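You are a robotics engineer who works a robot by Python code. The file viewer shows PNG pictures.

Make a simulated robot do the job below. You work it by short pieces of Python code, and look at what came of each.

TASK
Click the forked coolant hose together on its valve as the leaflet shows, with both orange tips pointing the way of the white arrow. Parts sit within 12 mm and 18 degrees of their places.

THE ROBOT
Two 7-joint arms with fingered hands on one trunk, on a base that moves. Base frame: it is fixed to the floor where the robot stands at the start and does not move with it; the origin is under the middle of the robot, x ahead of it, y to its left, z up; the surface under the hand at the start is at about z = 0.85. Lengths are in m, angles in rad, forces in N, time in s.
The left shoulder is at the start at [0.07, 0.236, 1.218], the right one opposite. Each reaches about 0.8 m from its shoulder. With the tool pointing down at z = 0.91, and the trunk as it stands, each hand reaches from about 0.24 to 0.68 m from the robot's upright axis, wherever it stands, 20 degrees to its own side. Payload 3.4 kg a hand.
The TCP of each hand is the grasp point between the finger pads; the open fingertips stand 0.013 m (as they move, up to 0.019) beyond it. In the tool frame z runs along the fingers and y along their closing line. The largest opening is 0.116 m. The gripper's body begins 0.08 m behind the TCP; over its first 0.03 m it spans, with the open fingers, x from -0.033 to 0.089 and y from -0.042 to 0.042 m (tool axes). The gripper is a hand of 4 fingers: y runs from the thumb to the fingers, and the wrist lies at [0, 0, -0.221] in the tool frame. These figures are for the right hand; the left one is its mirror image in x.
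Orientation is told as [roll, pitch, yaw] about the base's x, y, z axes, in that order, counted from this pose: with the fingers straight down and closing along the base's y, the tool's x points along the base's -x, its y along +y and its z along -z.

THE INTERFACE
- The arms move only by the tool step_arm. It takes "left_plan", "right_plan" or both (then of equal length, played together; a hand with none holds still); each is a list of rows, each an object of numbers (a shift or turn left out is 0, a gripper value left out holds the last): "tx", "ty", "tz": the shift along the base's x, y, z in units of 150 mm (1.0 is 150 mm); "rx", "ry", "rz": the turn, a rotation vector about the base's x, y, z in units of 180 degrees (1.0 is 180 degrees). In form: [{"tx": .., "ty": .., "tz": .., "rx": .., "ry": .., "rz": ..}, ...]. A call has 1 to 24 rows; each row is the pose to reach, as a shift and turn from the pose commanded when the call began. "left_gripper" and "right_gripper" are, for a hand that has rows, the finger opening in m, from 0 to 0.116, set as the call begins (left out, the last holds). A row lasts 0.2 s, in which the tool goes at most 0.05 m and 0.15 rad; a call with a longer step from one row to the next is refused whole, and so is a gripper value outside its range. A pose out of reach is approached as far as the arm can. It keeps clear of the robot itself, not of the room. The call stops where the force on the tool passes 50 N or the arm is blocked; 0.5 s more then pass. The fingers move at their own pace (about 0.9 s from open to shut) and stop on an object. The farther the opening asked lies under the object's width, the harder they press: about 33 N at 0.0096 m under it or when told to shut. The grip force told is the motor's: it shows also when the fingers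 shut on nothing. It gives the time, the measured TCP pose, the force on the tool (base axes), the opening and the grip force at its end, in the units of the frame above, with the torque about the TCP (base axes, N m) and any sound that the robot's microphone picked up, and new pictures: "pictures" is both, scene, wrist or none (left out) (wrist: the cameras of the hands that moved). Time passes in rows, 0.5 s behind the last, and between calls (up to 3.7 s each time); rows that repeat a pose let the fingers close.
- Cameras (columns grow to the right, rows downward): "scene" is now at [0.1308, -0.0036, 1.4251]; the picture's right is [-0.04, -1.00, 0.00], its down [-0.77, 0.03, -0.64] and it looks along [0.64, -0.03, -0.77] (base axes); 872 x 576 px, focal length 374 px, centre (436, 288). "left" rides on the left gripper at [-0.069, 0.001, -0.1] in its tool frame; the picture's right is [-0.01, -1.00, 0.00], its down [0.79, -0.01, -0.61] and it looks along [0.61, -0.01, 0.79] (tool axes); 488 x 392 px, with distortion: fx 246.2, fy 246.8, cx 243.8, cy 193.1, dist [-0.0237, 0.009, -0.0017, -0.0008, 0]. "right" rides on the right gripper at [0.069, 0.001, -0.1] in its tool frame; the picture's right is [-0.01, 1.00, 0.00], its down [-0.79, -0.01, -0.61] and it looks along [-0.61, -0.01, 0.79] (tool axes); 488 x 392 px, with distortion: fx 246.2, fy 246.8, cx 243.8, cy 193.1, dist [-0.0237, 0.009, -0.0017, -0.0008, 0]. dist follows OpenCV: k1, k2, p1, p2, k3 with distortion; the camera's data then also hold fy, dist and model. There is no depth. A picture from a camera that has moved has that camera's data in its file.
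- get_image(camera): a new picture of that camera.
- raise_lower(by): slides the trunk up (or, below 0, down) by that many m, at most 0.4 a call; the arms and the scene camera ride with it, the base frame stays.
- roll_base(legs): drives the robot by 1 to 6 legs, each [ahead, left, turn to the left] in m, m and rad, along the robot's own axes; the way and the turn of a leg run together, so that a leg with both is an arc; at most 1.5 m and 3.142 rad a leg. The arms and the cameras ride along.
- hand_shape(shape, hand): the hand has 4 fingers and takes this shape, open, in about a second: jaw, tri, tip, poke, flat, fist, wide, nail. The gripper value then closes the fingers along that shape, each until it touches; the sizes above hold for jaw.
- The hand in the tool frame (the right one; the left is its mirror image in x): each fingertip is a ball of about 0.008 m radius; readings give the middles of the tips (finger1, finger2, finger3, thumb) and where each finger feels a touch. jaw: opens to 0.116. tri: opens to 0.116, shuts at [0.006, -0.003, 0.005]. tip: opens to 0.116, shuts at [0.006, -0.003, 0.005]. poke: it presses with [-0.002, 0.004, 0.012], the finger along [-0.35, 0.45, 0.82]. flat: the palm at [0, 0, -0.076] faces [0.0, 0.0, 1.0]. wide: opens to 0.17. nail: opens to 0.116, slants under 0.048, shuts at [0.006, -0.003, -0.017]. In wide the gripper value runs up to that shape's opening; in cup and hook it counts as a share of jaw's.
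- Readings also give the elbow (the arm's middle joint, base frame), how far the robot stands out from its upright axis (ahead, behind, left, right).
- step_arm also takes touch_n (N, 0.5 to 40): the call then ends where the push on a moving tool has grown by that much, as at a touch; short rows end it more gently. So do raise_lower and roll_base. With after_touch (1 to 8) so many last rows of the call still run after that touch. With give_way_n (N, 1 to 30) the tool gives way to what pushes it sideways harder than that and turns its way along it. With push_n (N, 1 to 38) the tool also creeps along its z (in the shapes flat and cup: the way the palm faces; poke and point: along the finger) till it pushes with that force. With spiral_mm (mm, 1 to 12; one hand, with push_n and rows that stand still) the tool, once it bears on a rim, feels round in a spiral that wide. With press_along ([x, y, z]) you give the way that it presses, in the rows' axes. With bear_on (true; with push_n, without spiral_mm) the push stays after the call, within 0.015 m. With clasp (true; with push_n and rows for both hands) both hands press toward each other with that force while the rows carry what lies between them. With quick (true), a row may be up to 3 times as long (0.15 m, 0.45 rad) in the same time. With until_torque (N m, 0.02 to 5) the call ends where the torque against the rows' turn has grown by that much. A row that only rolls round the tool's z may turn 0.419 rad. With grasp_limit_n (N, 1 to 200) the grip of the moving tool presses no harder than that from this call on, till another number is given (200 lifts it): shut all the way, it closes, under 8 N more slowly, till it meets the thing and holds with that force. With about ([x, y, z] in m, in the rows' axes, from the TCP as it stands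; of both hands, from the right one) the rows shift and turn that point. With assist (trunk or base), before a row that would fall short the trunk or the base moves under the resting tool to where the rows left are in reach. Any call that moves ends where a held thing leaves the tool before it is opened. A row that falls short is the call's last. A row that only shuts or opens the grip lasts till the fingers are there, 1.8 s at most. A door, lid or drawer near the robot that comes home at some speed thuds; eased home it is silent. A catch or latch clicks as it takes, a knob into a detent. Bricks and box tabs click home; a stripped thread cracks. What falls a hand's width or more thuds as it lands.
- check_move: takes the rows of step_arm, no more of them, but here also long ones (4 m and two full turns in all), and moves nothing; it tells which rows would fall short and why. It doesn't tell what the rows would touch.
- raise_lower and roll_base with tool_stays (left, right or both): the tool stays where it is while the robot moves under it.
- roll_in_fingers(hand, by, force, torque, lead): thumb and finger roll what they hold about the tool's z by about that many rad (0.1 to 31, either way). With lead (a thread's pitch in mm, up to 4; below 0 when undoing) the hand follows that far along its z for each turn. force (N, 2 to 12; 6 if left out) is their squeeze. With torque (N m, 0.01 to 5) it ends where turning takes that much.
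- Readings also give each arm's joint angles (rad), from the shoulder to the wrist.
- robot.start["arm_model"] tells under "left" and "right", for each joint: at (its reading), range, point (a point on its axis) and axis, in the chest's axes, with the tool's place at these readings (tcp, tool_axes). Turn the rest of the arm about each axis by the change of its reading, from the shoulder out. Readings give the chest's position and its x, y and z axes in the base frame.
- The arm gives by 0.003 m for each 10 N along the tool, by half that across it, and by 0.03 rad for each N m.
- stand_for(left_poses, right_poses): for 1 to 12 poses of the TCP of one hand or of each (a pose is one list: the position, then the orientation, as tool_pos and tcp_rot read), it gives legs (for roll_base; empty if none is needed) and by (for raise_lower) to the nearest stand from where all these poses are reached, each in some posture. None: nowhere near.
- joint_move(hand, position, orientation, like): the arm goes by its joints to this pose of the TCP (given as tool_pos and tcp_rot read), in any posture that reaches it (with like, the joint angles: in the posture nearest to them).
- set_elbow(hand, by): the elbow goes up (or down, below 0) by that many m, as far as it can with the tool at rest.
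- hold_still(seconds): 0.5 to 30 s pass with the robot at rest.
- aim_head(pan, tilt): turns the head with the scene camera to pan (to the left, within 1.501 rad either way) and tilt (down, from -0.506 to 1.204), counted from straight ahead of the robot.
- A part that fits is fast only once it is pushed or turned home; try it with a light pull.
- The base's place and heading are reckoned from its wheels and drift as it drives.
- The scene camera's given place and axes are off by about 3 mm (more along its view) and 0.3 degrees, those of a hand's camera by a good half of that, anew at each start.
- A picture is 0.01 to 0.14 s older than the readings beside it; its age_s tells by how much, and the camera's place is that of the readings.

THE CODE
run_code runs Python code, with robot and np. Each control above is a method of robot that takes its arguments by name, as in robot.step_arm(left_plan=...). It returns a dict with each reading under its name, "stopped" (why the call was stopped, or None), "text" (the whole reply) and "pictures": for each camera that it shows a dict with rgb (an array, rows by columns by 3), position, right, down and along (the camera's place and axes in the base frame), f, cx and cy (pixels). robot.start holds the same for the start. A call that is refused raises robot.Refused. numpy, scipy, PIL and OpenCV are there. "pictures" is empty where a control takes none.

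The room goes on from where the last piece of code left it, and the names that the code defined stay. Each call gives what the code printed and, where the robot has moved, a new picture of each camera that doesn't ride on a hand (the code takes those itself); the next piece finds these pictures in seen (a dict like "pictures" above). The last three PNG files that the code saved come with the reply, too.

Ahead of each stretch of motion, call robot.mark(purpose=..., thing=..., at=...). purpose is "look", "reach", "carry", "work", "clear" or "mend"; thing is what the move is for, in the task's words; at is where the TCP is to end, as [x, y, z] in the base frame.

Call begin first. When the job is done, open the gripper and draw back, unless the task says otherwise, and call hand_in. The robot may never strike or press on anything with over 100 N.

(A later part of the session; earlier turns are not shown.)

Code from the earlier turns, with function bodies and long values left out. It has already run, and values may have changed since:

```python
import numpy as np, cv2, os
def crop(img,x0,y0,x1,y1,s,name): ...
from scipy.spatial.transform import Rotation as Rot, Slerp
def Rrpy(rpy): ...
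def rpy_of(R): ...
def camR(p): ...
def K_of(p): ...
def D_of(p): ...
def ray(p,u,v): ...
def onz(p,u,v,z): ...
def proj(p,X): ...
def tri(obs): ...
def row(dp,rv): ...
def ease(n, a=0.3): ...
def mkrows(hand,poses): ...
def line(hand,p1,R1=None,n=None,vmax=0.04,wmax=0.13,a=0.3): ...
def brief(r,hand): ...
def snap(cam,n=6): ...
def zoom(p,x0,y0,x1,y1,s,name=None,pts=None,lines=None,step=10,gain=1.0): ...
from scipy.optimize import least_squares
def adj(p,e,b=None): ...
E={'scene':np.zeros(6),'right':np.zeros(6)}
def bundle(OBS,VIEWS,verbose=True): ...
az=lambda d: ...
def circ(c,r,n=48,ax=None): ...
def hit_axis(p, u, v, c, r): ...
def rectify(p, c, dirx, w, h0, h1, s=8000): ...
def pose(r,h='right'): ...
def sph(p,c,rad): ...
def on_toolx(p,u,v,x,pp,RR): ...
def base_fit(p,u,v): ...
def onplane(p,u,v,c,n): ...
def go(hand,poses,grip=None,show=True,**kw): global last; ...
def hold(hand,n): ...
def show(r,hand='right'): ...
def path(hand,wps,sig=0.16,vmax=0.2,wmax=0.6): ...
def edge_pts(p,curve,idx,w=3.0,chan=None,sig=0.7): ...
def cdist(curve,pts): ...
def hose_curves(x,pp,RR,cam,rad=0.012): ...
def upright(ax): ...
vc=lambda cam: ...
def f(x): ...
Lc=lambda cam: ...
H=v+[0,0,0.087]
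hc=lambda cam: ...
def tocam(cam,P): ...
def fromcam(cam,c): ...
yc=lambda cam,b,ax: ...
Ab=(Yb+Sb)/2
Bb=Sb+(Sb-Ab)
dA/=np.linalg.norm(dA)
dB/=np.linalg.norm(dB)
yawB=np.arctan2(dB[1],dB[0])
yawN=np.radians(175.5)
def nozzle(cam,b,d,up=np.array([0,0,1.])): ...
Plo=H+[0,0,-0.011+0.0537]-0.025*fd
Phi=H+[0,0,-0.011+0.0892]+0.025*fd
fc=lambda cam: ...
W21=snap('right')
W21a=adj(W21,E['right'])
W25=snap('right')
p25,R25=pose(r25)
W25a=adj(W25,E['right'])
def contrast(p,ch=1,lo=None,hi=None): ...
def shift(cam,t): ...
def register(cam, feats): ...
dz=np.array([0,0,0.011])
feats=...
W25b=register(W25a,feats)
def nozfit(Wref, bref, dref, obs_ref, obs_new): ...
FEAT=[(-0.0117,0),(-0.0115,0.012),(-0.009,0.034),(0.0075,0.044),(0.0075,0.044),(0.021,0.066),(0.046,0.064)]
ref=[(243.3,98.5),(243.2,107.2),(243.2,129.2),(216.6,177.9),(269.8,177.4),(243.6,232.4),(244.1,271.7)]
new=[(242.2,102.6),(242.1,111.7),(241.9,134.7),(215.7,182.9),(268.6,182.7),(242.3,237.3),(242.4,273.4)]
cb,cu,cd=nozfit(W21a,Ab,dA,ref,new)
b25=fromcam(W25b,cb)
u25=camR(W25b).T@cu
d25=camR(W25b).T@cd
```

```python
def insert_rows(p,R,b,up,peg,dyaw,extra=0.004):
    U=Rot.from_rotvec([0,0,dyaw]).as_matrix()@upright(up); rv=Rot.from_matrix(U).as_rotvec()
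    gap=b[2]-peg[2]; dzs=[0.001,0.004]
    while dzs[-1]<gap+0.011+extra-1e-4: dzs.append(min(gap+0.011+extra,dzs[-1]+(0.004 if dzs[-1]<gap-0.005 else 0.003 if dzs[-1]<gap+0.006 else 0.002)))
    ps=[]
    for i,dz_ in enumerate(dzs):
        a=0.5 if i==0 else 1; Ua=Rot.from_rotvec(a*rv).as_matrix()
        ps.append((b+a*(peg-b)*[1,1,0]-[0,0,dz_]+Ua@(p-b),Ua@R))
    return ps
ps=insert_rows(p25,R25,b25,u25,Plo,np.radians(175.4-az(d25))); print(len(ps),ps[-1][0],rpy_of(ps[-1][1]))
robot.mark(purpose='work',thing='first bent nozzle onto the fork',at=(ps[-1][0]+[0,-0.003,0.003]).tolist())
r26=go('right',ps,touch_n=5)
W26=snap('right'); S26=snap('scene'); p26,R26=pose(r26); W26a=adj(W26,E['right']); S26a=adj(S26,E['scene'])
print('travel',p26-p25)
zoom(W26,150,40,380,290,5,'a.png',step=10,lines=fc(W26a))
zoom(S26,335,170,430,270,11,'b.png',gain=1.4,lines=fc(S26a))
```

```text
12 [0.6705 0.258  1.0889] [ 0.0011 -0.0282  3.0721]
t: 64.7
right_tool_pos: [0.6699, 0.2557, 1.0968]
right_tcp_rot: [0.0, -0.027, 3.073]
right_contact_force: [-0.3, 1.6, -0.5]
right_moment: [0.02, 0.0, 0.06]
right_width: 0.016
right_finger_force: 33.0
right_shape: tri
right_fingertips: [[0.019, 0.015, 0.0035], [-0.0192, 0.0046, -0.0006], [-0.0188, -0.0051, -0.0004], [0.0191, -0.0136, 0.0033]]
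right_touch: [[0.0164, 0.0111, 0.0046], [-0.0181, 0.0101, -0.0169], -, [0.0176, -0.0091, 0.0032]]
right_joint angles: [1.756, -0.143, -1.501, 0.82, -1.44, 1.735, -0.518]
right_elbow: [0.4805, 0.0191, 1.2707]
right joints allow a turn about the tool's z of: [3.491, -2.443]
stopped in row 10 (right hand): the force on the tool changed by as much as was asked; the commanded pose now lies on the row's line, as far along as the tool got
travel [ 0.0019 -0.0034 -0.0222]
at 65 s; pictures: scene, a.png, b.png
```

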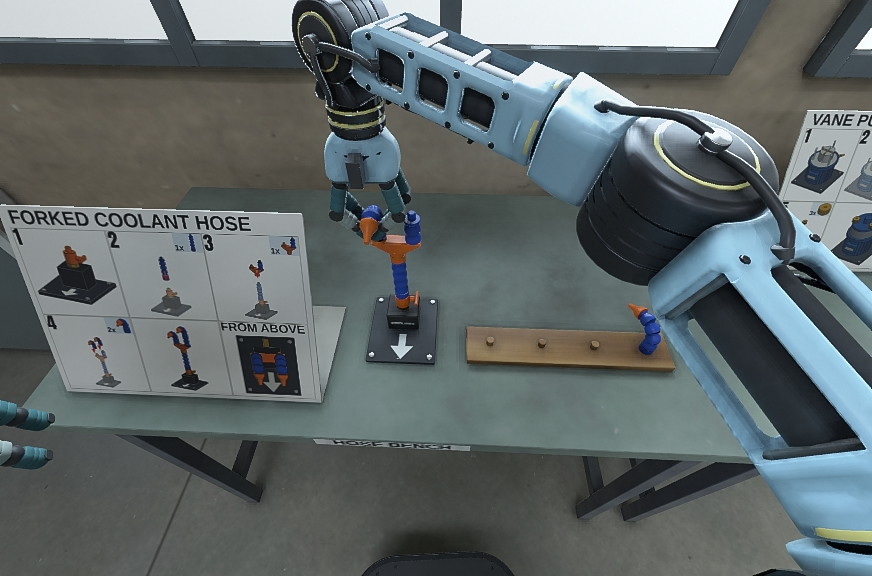

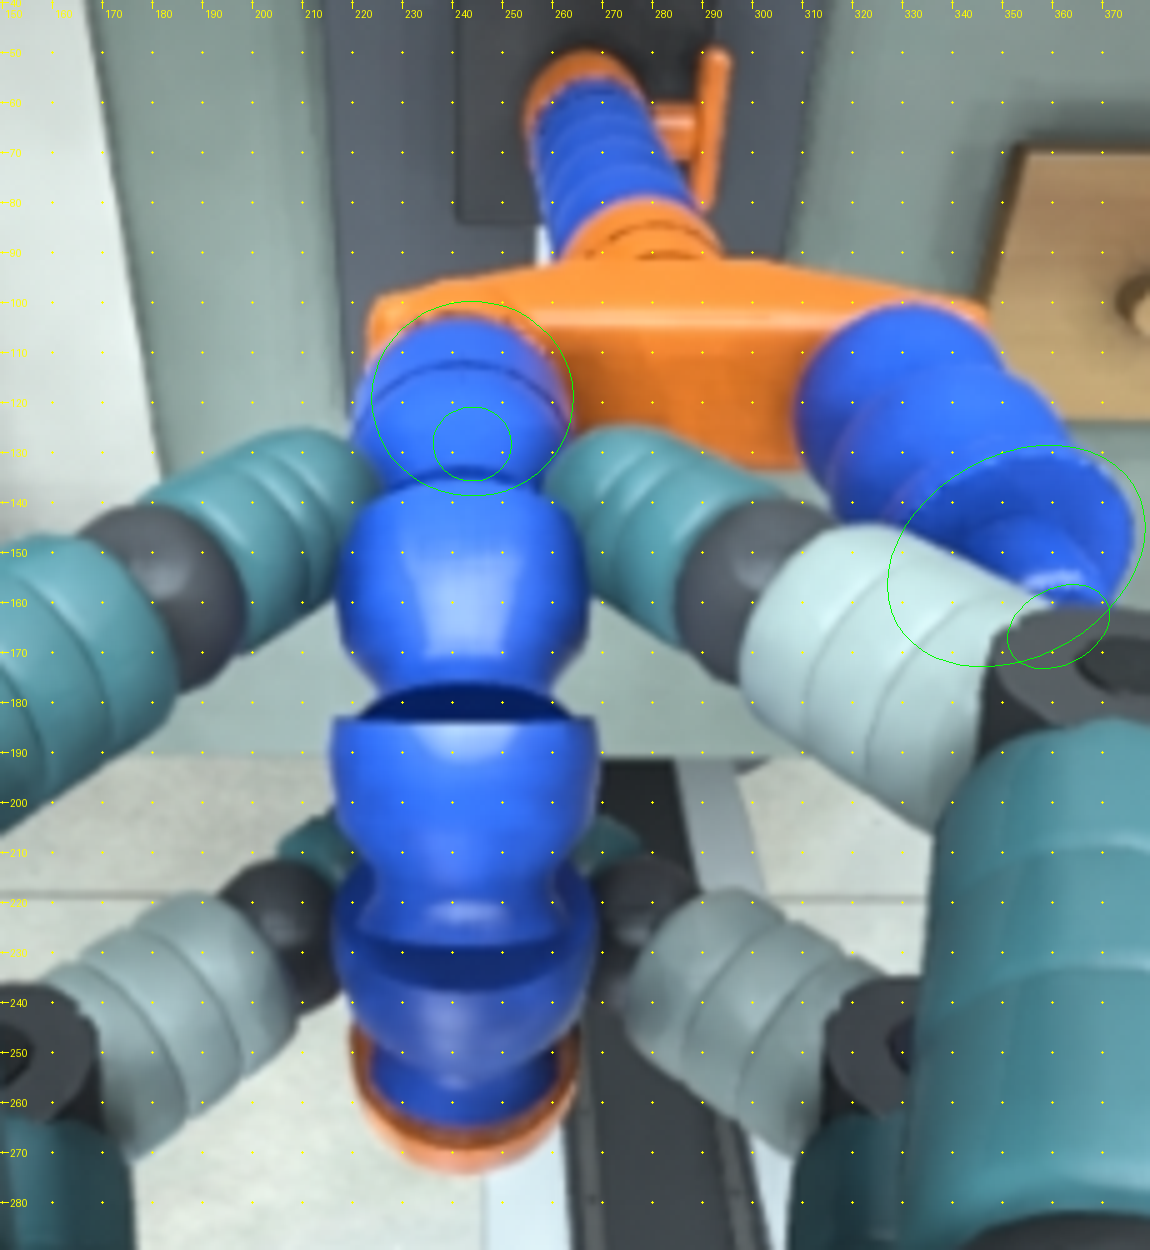

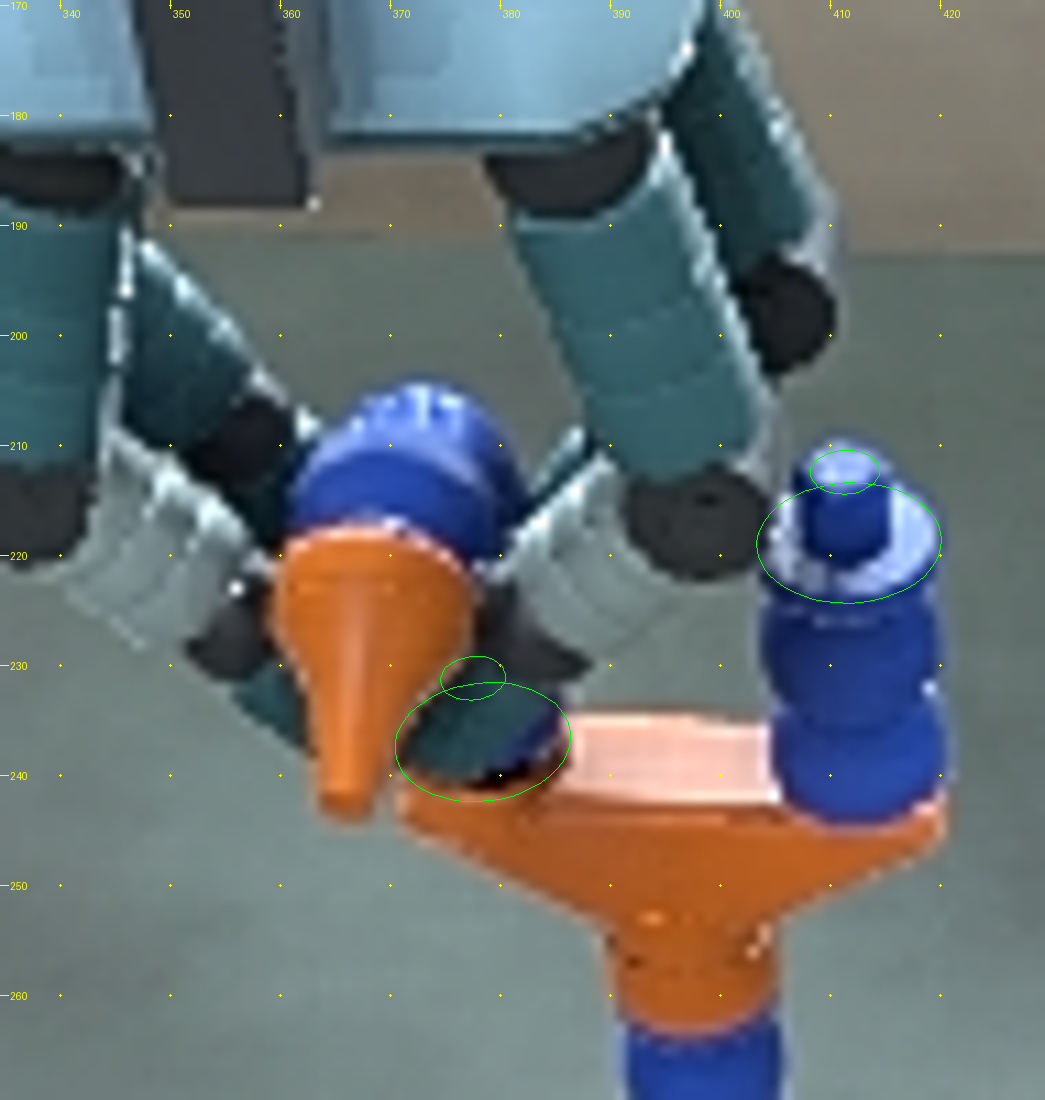

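```python
r27=go('right',hold('right',4),push_n=14,press_along=[0,0,-1])
W27=snap('right'); S27=snap('scene'); p27,R27=pose(r27); W27a=adj(W27,E['right']); S27a=adj(S27,E['scene'])
print('travel',p27-p26)
zoom(W27,150,40,380,290,5,'a.png',step=10,lines=fc(W27a))
zoom(S27,335,170,430,310,9,'b.png',gain=1.4,lines=fc(S27a))
```

```text
t: 65.9
right_tool_pos: [0.6708, 0.2561, 1.093]
right_tcp_rot: [-0.005, -0.021, 3.072]
right_contact_force: [1.1, 2.0, 7.2]
right_mean force: [0.56, 1.24, 5.89]
right_moment: [0.0, -0.12, 0.06]
right_width: 0.0167
right_finger_force: 32.6
right_shape: tri
right_fingertips: [[0.019, 0.015, 0.0035], [-0.0192, 0.0046, -0.0006], [-0.0188, -0.0051, -0.0004], [0.0191, -0.0136, 0.0033]]
right_touch: [[0.0168, 0.0104, 0.0044], [-0.0181, 0.0108, -0.0176], -, [0.0174, -0.0094, 0.0032]]
right_joint angles: [1.745, -0.141, -1.508, 0.827, -1.447, 1.721, -0.517]
right_elbow: [0.4849, 0.0156, 1.2673]
right joints allow a turn about the tool's z of: [3.491, -2.443]
heard: snap
travel [ 0.0009  0.0004 -0.0038]
at 66 s; pictures: scene, a.png, b.png
```

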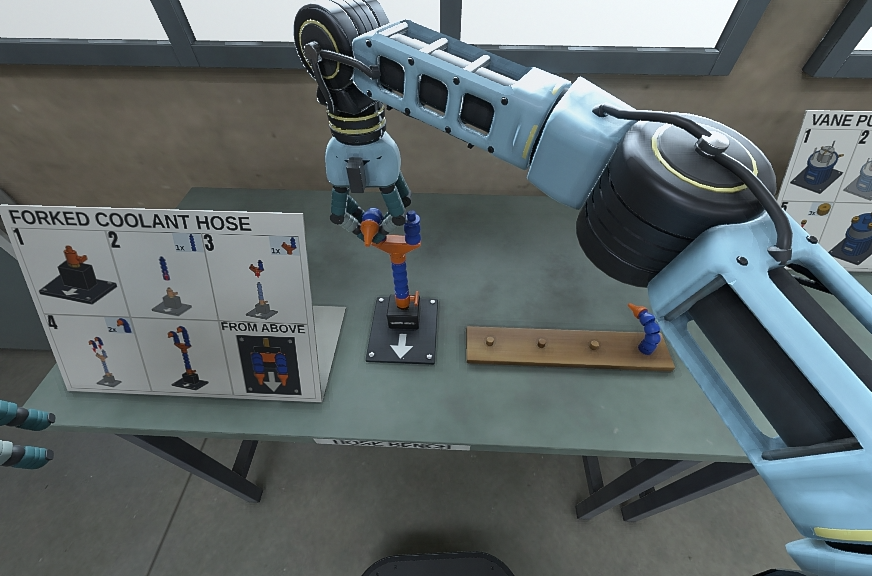

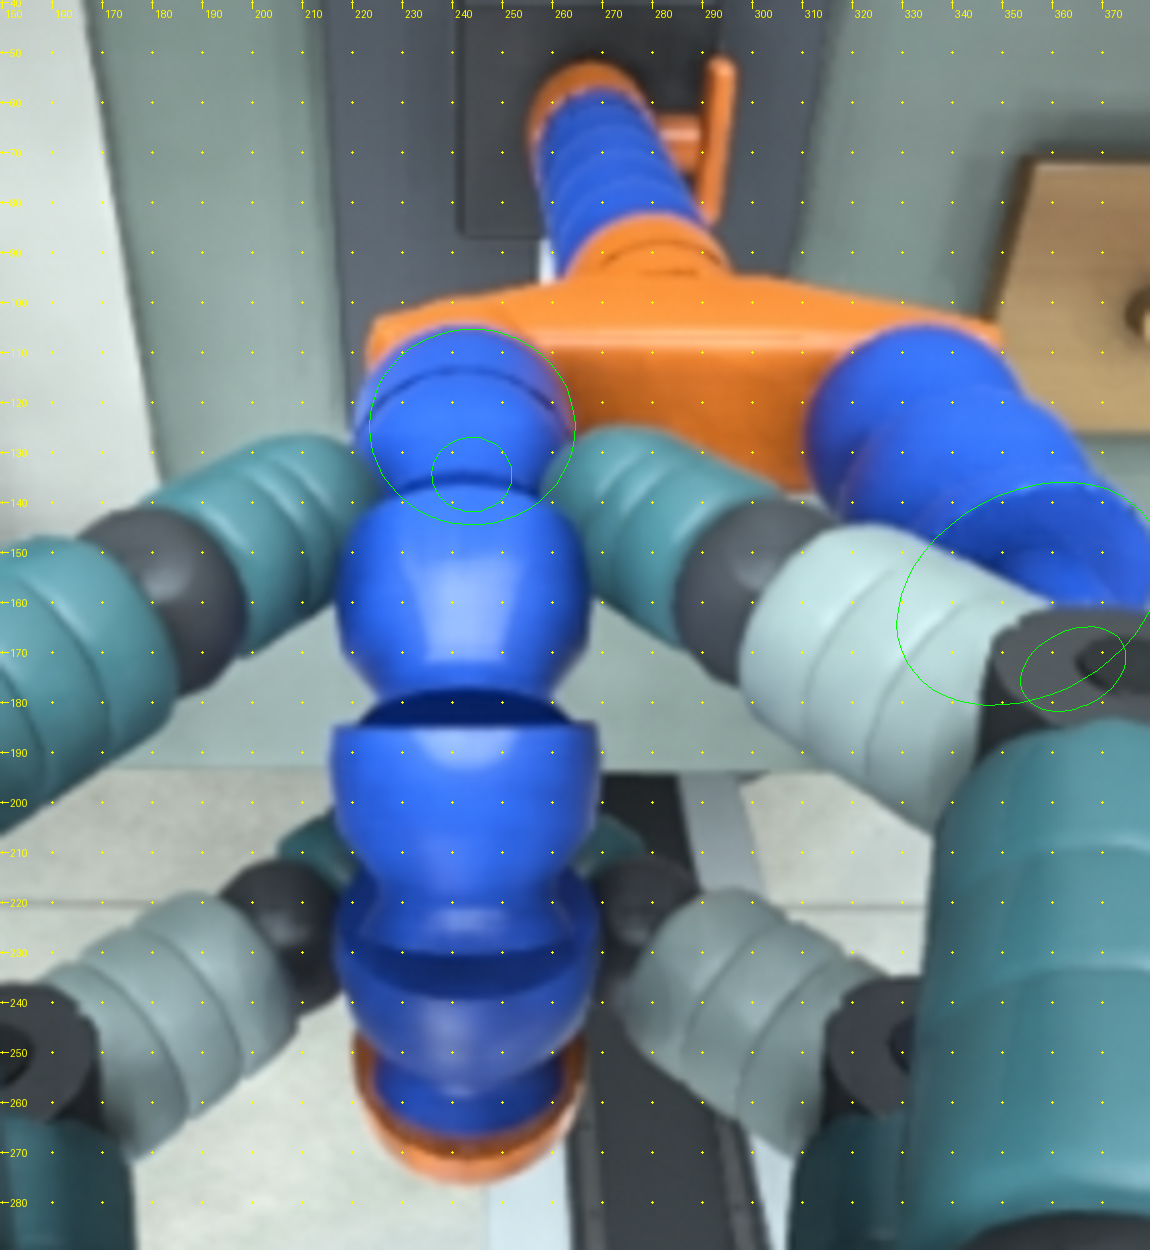

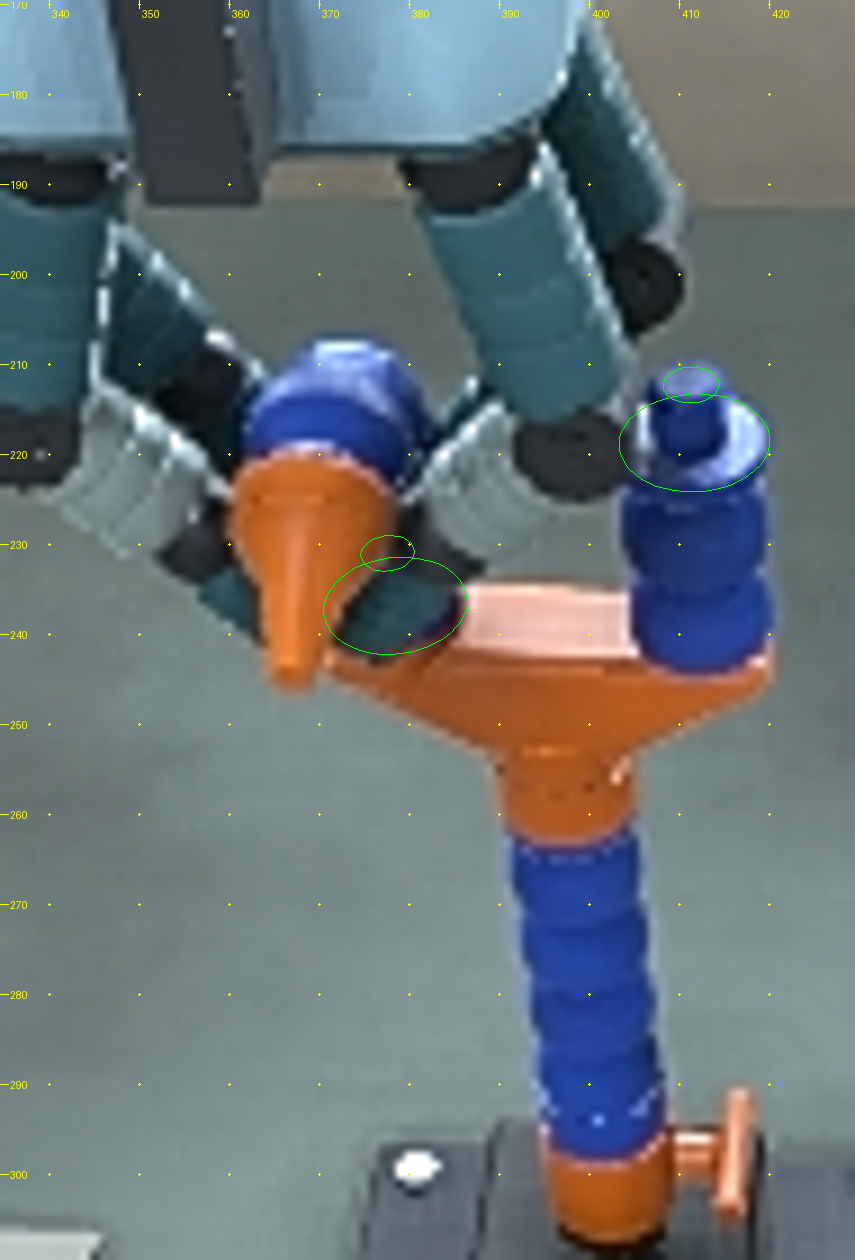

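```python
robot.mark(purpose='work',thing='first bent nozzle, light pull',at=(p27+[0,0,0.002]).tolist())
r28=go('right',[(p27+[0,0,dz_],R27) for dz_ in (0.003,0.0055,0.0065,0.0065)])
```

```text
t: 67.0
right_tool_pos: [0.6721, 0.2567, 1.0942]
right_tcp_rot: [0.002, -0.033, 3.074]
right_contact_force: [0.6, -1.1, -5.9]
right_moment: [0.03, 0.09, 0.02]
right_width: 0.0162
right_finger_force: 33.1
right_shape: tri
right_fingertips: [[0.019, 0.015, 0.0035], [-0.0192, 0.0046, -0.0006], [-0.0188, -0.0051, -0.0004], [0.0189, -0.0151, 0.0033]]
right_touch: [[0.0173, 0.0114, 0.0039], [-0.018, 0.0096, -0.0169], -, [0.0172, -0.0104, 0.0025]]
right_joint angles: [1.749, -0.15, -1.504, 0.812, -1.442, 1.733, -0.52]
right_elbow: [0.4826, 0.0239, 1.2672]
right joints allow a turn about the tool's z of: [3.491, -2.443]
at 67 s; pictures: scene
```

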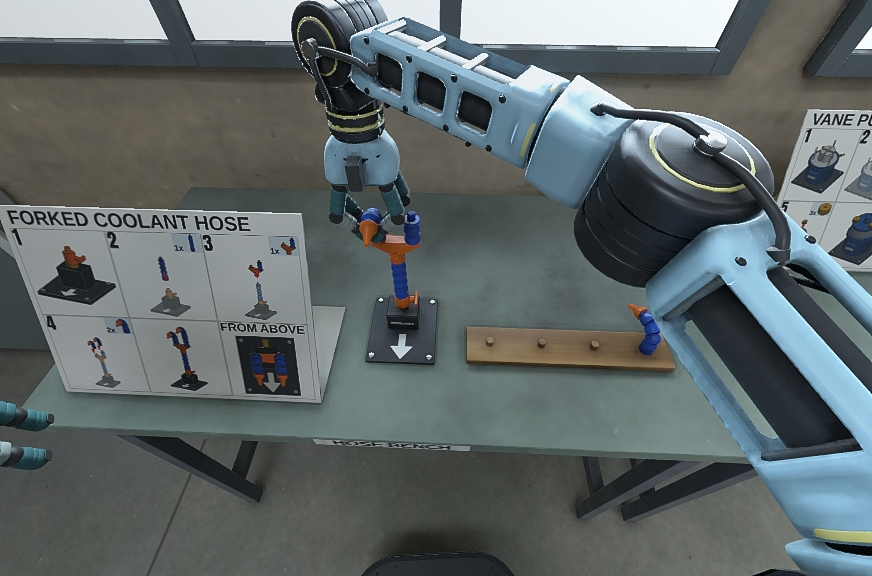

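```python
p28,R28=pose(r28)
robot.mark(purpose='clear',thing='first bent nozzle',at=[p28[0],p28[1],1.16])
r=go('right',[(p28+[0,0,-0.002],R28)]*3,grip=0.030)
p,R=pose(r); e0=rpy_of(R)
RB=Rrpy([0,0,yawB]); gB=Bb+[0,0,0.0275]-RB@np.array([0.0205,0.0005,0.0045]); print(gB)
ps=path('right',[([p[0],p[1],1.15],e0,0.14),([p[0]-0.003,p[1]-0.015,1.17],[0,0,2.95]),([0.65,0.11,1.15],[0,0,2.15]),([gB[0],gB[1]+0.012,1.0],[0,0,yawB+0.14]),([gB[0],gB[1],0.965],[0,0,yawB],0.14)],wmax=0.72,sig=0.14)
print(len(ps),max(Rot.from_matrix(a[1]@b[1].T).magnitude() for a,b in zip(ps[1:],ps[:-1])))
print(np.array([np.r_[q,rpy_of(R_)[2]] for q,R_ in ps]))
Wx=snap('right',2); zoom(Wx,150,40,380,290,4,'a.png',step=10)
```

```text
t: 68.2
right_tool_pos: [0.6706, 0.2553, 1.094]
right_tcp_rot: [-0.002, -0.03, 3.073]
right_contact_force: [-0.1, -0.1, 0.2]
right_mean force: [-0.16, 0.17, 0.13]
right_moment: [-0.04, 0.05, -0.04]
right_width: 0.03
right_finger_force: 0.0
right_shape: tri
right_fingertips: [[0.0187, 0.0235, 0.0055], [-0.0191, 0.0206, 0.0044], [-0.0192, -0.0213, 0.004], [0.0191, -0.0235, 0.005]]
right_joint angles: [1.747, -0.145, -1.506, 0.819, -1.442, 1.73, -0.517]
right_elbow: [0.4834, 0.0202, 1.271]
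right joints allow a turn about the tool's z of: [3.491, -2.443]
[ 0.6183 -0.1825  0.8955]
24 0.14003662469909642
[[ 0.6706  0.2553  1.1009  3.073 ]
 [ 0.6705  0.255   1.1205  3.0707]
 [ 0.6698  0.2514  1.1453  3.0417]
 [ 0.6676  0.2382  1.1626  2.9458]
 [ 0.6646  0.2176  1.1659  2.8113]
 [ 0.6615  0.1949  1.163   2.6714]
 [ 0.6584  0.1721  1.1595  2.5314]
 [ 0.6553  0.1493  1.156   2.3914]
 [ 0.6523  0.1265  1.152   2.2513]
 [ 0.6493  0.1033  1.145   2.1113]
 [ 0.6466  0.0798  1.1338  1.9713]
 [ 0.6439  0.0562  1.1212  1.8312]
 [ 0.6412  0.0326  1.1086  1.6912]
 [ 0.6386  0.0089  1.0959  1.5511]
 [ 0.6359 -0.0147  1.0833  1.4111]
 [ 0.6332 -0.0383  1.0707  1.2711]
 [ 0.6305 -0.062   1.058   1.131 ]
 [ 0.6279 -0.0856  1.0454  0.991 ]
 [ 0.6252 -0.1092  1.0328  0.851 ]
 [ 0.6225 -0.1328  1.0201  0.711 ]
 [ 0.6201 -0.1553  1.0065  0.5738]
 [ 0.6186 -0.172   0.9886  0.4534]
 [ 0.6183 -0.1801  0.9715  0.3746]
 [ 0.6183 -0.1825  0.965   0.3481]]
at 68 s; pictures: scene, a.png
```

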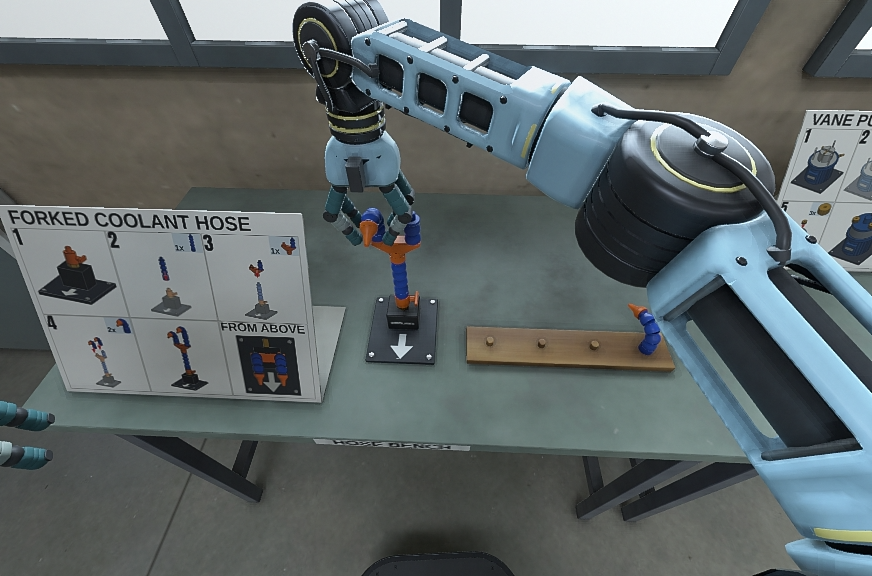

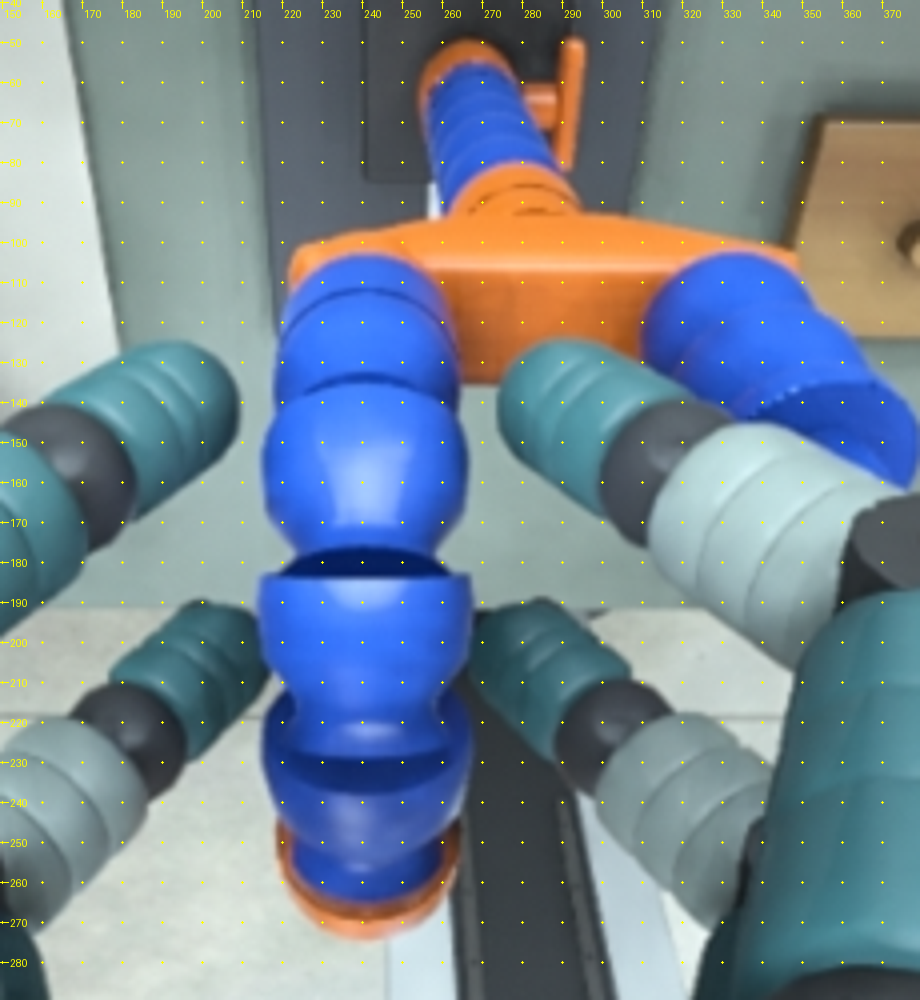

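```python
ps[1]=(np.array([p[0],p[1],1.123]),R); ps[2]=(np.array([p[0],p[1]-0.0005,1.152]),Rrpy([0,-0.02,3.06])); ps[3]=(np.array([0.668,0.2415,1.168]),ps[3][1]); ps[4]=(ps[4][0]+[0,0.001,0.002],ps[4][1])
robot.mark(purpose='reach',thing='second bent nozzle',at=gB.tolist())
r29=go('right',ps)
W29=snap('right'); S29=snap('scene'); p29,R29=pose(r29); W29a=adj(W29,E['right']); S29a=adj(S29,E['scene'])
zoom(W29,170,60,320,230,7,'a.png',step=10,lines=nozzle(W29a,Bb,dB))
dN=np.array([np.cos(yawN),np.sin(yawN),0])
zoom(S29,350,195,435,310,11,'b.png',gain=1.3,lines=fc(S29a)+nozzle(S29a,Plo-dz,dN)[:1])
```

```text
t: 74.2
right_tool_pos: [0.6186, -0.1814, 0.9648]
right_tcp_rot: [0.006, 0.004, 0.356]
right_contact_force: [-0.5, 0.1, 0.3]
right_moment: [-0.01, -0.04, -0.02]
right_width: 0.0297
right_finger_force: 0.1
right_shape: tri
right_fingertips: [[0.0187, 0.0235, 0.0055], [-0.0188, 0.0232, 0.0042], [-0.0185, -0.0232, 0.0049], [0.0191, -0.0235, 0.005]]
right_joint angles: [1.562, 1.243, -1.663, 1.728, -1.585, 1.473, 1.703]
right_elbow: [0.34, -0.3005, 1.2171]
right joints allow a turn about the tool's z of: [1.222, -4.712]
at 74 s; pictures: scene, a.png, b.png
```

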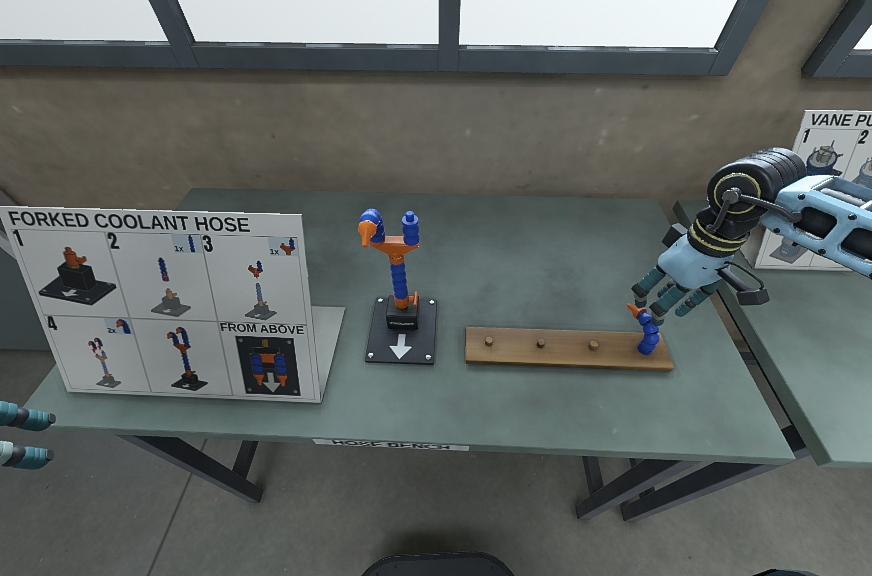

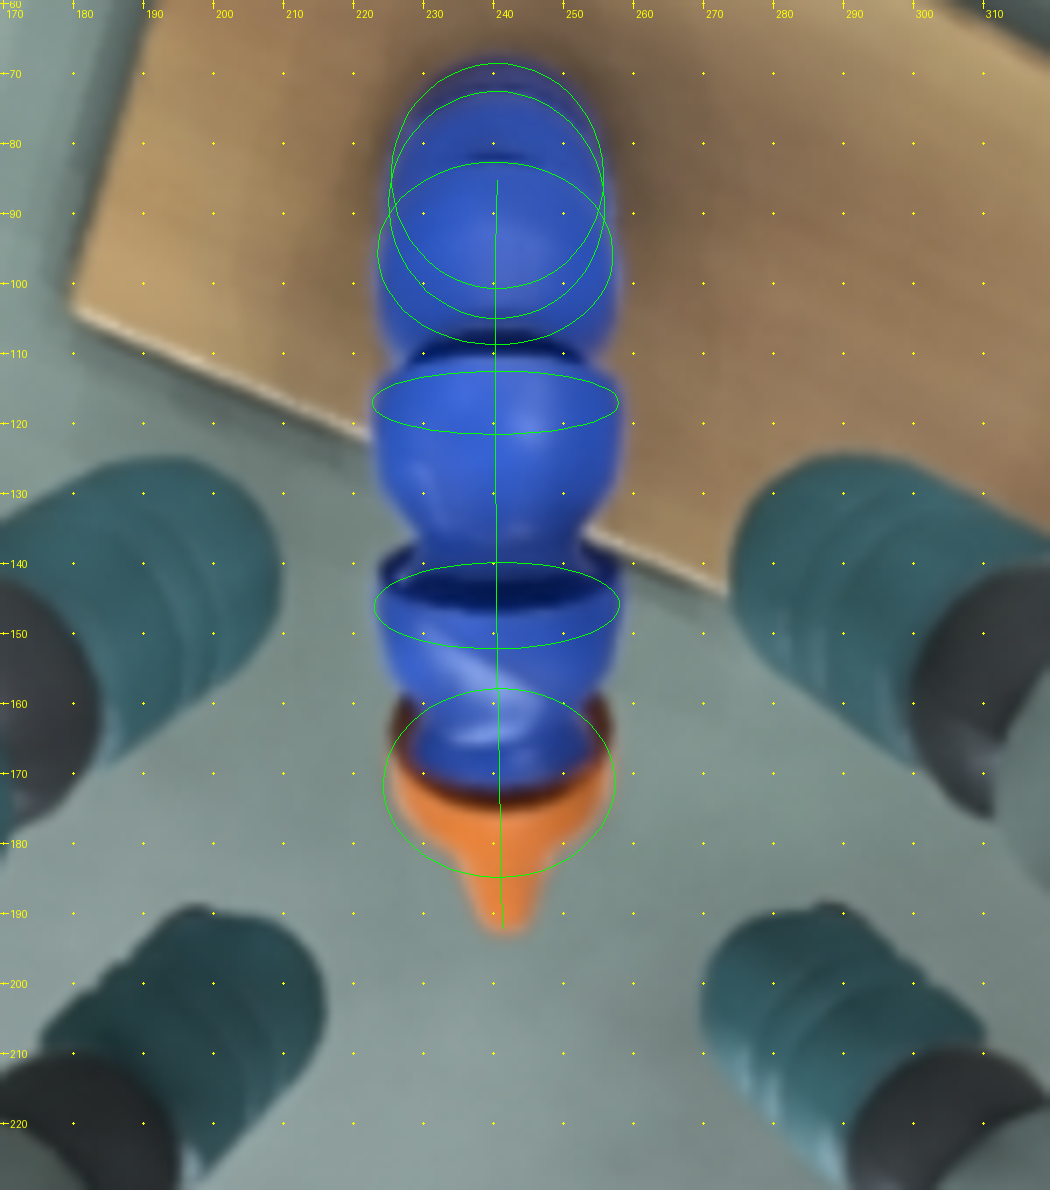

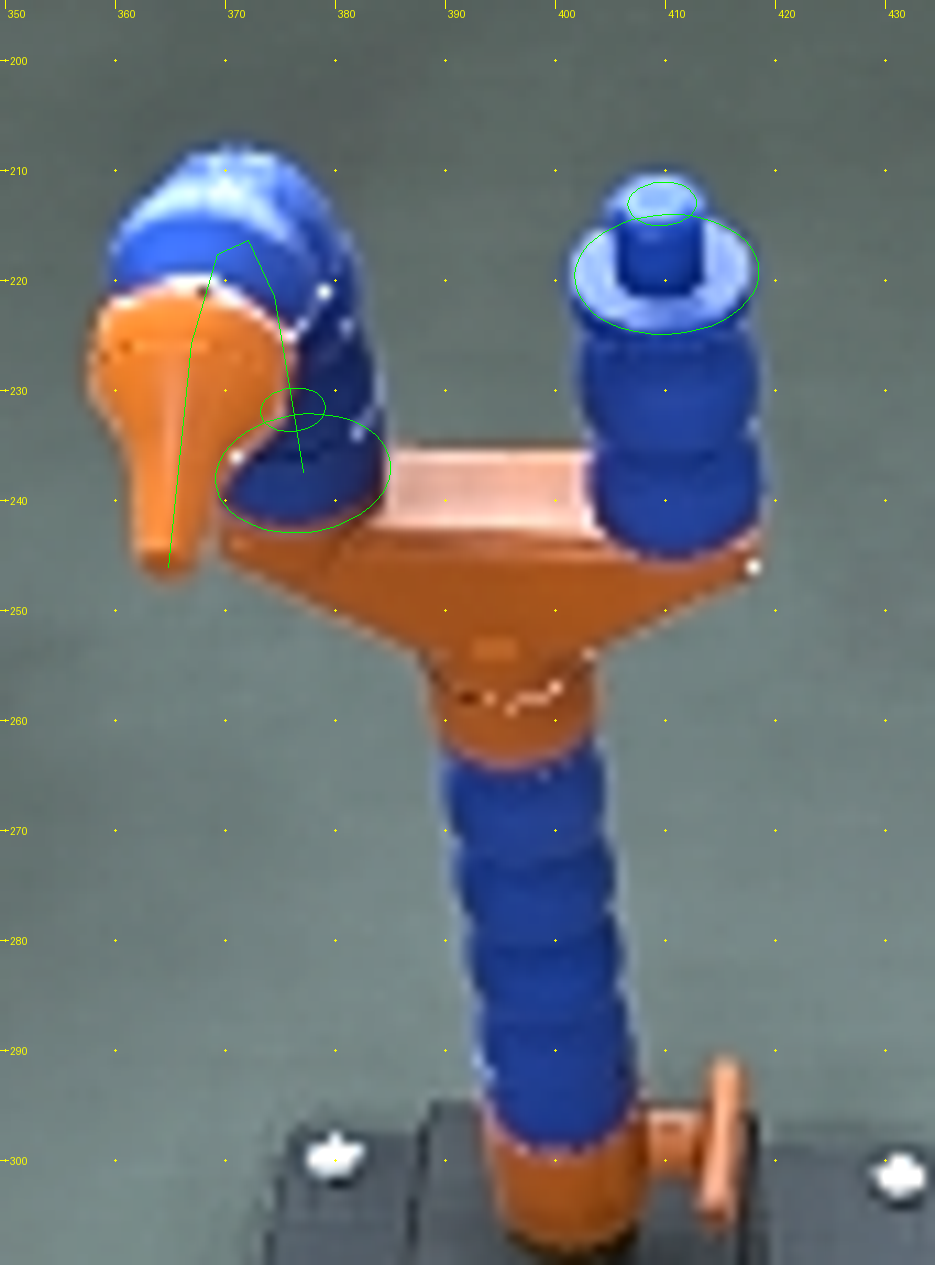

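```python
gB=Bb+[0,0,0.0265]-RB@np.array([0.0208,0.0003,0.0045]); print(gB, 'cam in tool',R29.T@(W29['position']-p29))
r30=go('right',line('right',gB,RB,n=5,a=0.45),grip=0.042)
W30=snap('right'); p30,R30=pose(r30); W30a=adj(W30,E['right'])
print('nozzle base in tool',R30.T@(Bb-p30),'cam in tool',R30.T@(W30['position']-p30))
zoom(W30,150,80,340,300,5,'a.png',step=10,lines=nozzle(W30a,Bb,dB))
zoom(W30,205,85,285,275,7,'b.png',step=5,gain=1.6)
```

```text
[ 0.6185 -0.1822  0.8945] cam in tool [ 0.0691  0.0017 -0.1005]
t: 75.6
right_tool_pos: [0.6168, -0.1832, 0.8944]
right_tcp_rot: [-0.006, -0.001, 0.345]
right_contact_force: [-0.4, 0.1, -0.6]
right_moment: [-0.02, -0.03, -0.02]
right_width: 0.0416
right_finger_force: 0.0
right_shape: tri
right_fingertips: [[0.0187, 0.029, 0.0046], [-0.0189, 0.0293, 0.0041], [-0.0193, -0.0293, 0.0046], [0.0192, -0.0285, 0.0049]]
right_joint angles: [1.428, 1.21, -1.714, 1.682, -1.663, 1.3, 1.719]
right_elbow: [0.3439, -0.2907, 1.2011]
right joints allow a turn about the tool's z of: [1.222, -4.712]
nozzle base in tool [0.0189 0.0008 0.0309] cam in tool [ 0.0675 -0.0002 -0.1009]
at 76 s; pictures: scene, a.png, b.png
```

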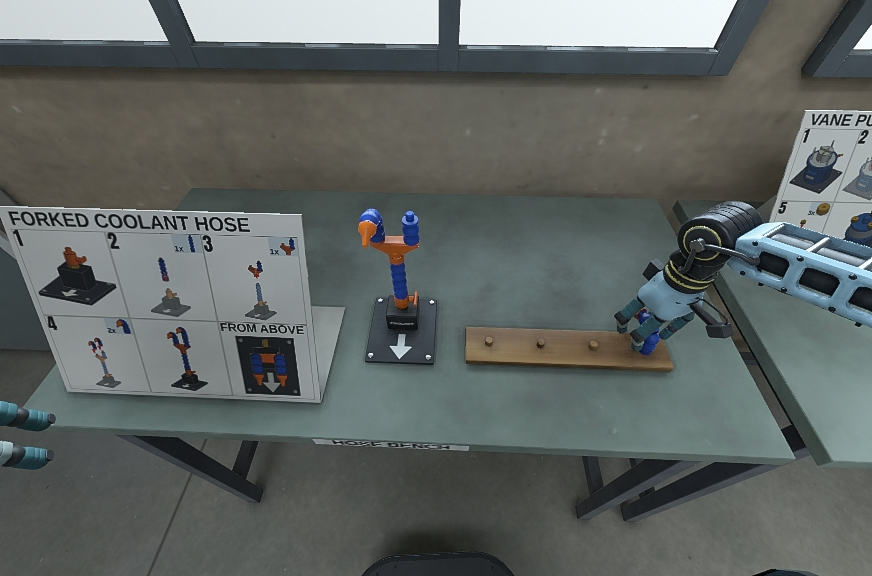

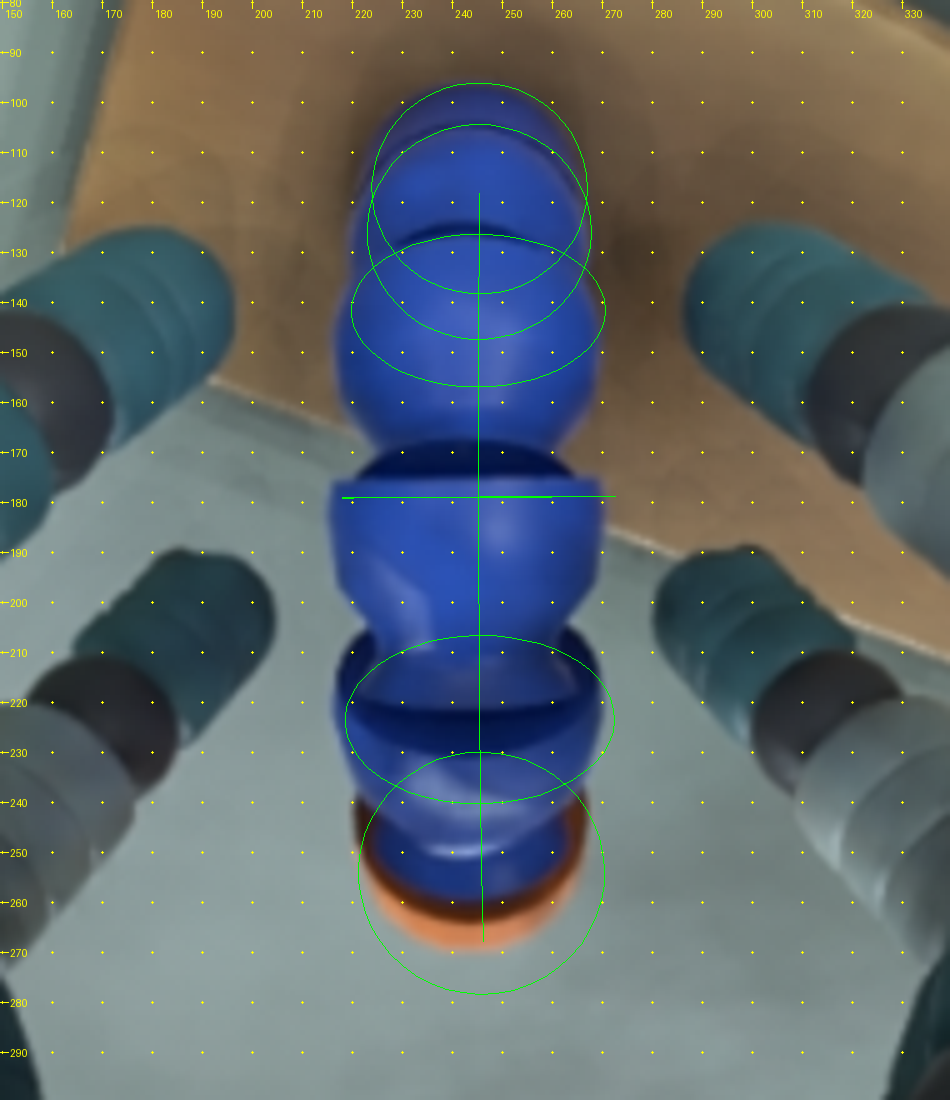

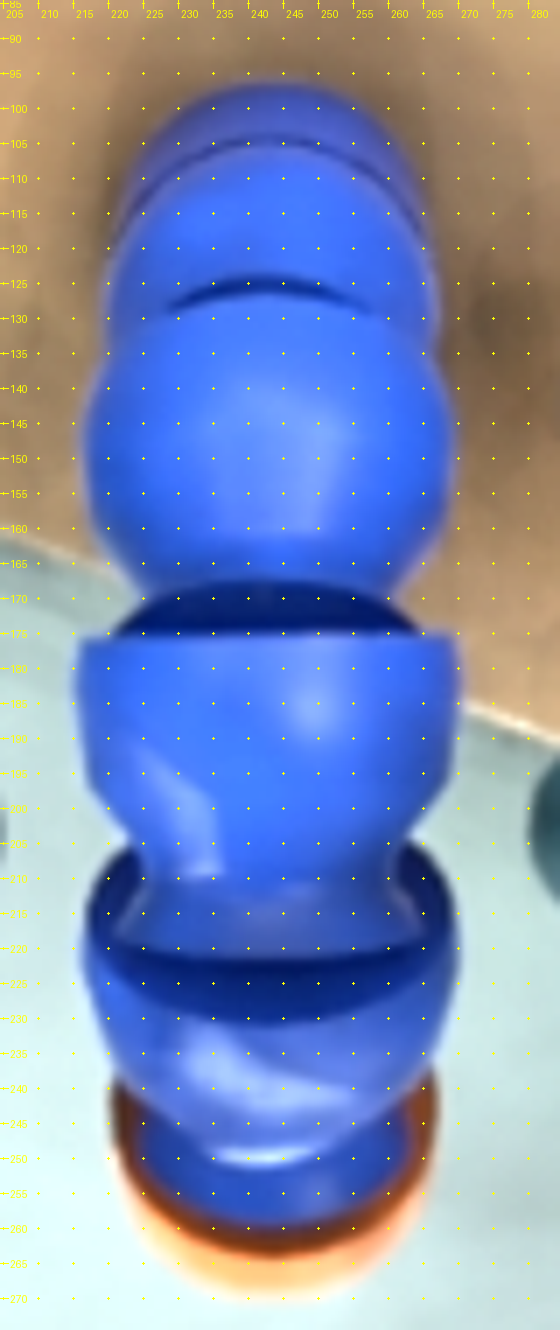

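```python
t=(p30-R30@np.array([0.0015,0,0]),R30)
r31=go('right',[t]*8,grip=0.0)
W31=snap('right'); p31,R31=pose(r31); W31a=adj(W31,E['right'])
zoom(W31,150,80,340,300,5,'a.png',step=10,lines=nozzle(W31a,Bb,dB))
```

```text
t: 77.8
right_tool_pos: [0.6204, -0.1842, 0.8955]
right_tcp_rot: [-0.006, -0.002, 0.345]
right_contact_force: [-0.1, -0.4, -0.7]
right_mean force: [0.03, 0.03, 0.1]
right_moment: [0.03, -0.03, 0.0]
right_width: 0.0122
right_finger_force: 22.8
right_shape: tri
right_fingertips: [[0.0187, 0.0194, 0.0045], [-0.0187, 0.0084, 0.0046], [-0.0183, -0.0056, 0.005], [0.0185, -0.0161, 0.0044]]
right_joint angles: [1.428, 1.204, -1.712, 1.676, -1.662, 1.3, 1.716]
right_elbow: [0.3472, -0.2934, 1.1998]
right joints allow a turn about the tool's z of: [1.222, -4.712]
at 78 s; pictures: scene, a.png
```

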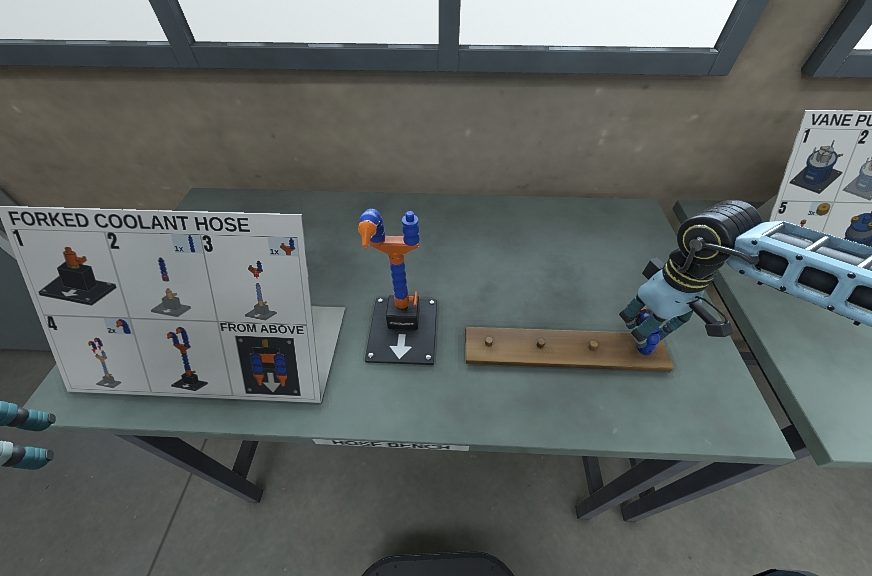

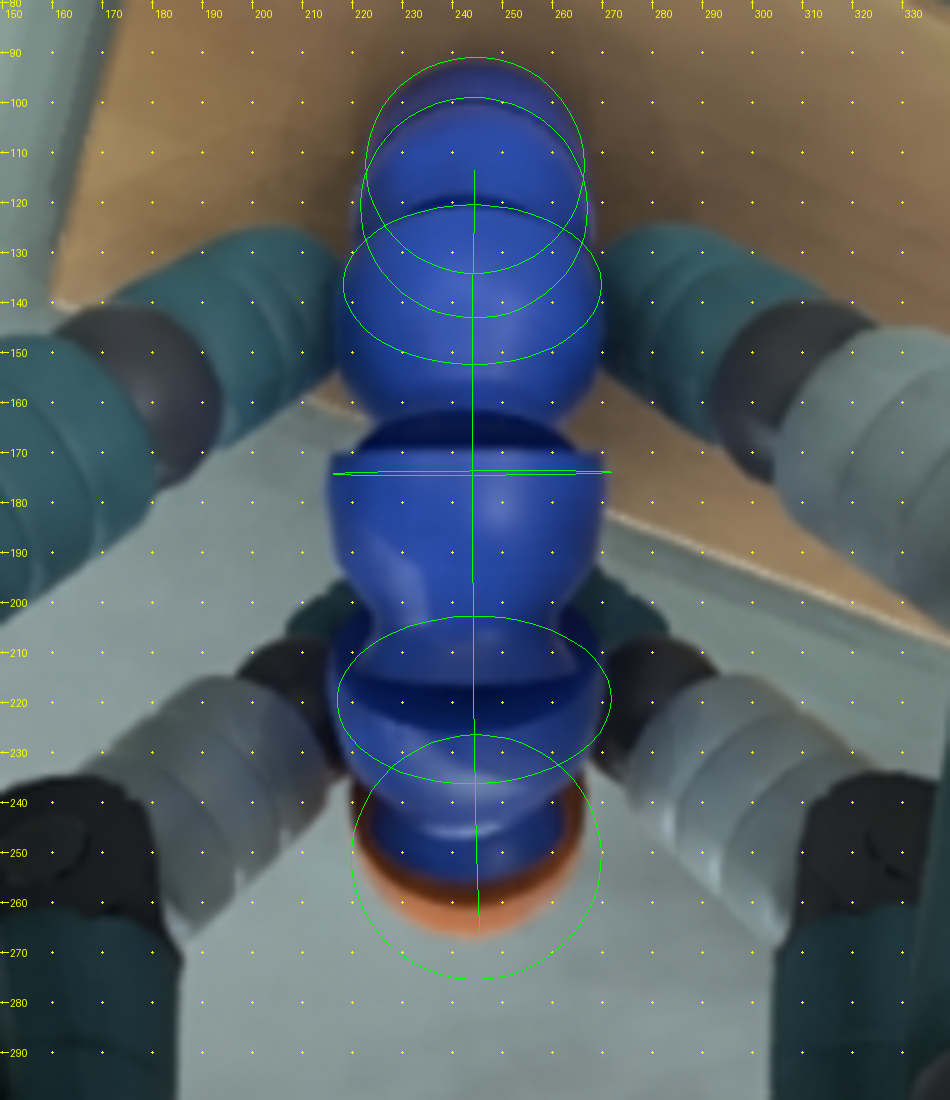

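```python
r32=robot.hold_still(seconds=0.5); show(r32)
W32=snap('right'); p32,R32=pose(r32); W32a=adj(W32,E['right'])
zoom(W32,150,80,340,300,5,'a.png',step=10,lines=nozzle(W31a,Bb,dB))
```

```text
t: 78.3
right_tool_pos: [0.6206, -0.1839, 0.8954]
right_tcp_rot: [-0.006, -0.002, 0.345]
right_contact_force: [0.3, 0.0, 0.2]
right_mean force: [0.68, 1.29, 0.05]
right_moment: [-0.01, -0.04, -0.02]
right_width: 0.011
right_finger_force: 33.4
right_shape: tri
right_fingertips: [[0.0188, 0.0161, 0.0042], [-0.0187, 0.0055, 0.0041], [-0.0189, -0.003, 0.0055], [0.0192, -0.0128, 0.0026]]
right_touch: [[0.02, 0.0122, 0.0036], -, -, [0.0195, -0.0086, 0.0032]]
right_joint angles: [1.428, 1.204, -1.712, 1.676, -1.662, 1.299, 1.716]
right_elbow: [0.3472, -0.2934, 1.1998]
at 78 s; pictures: scene, a.png
```

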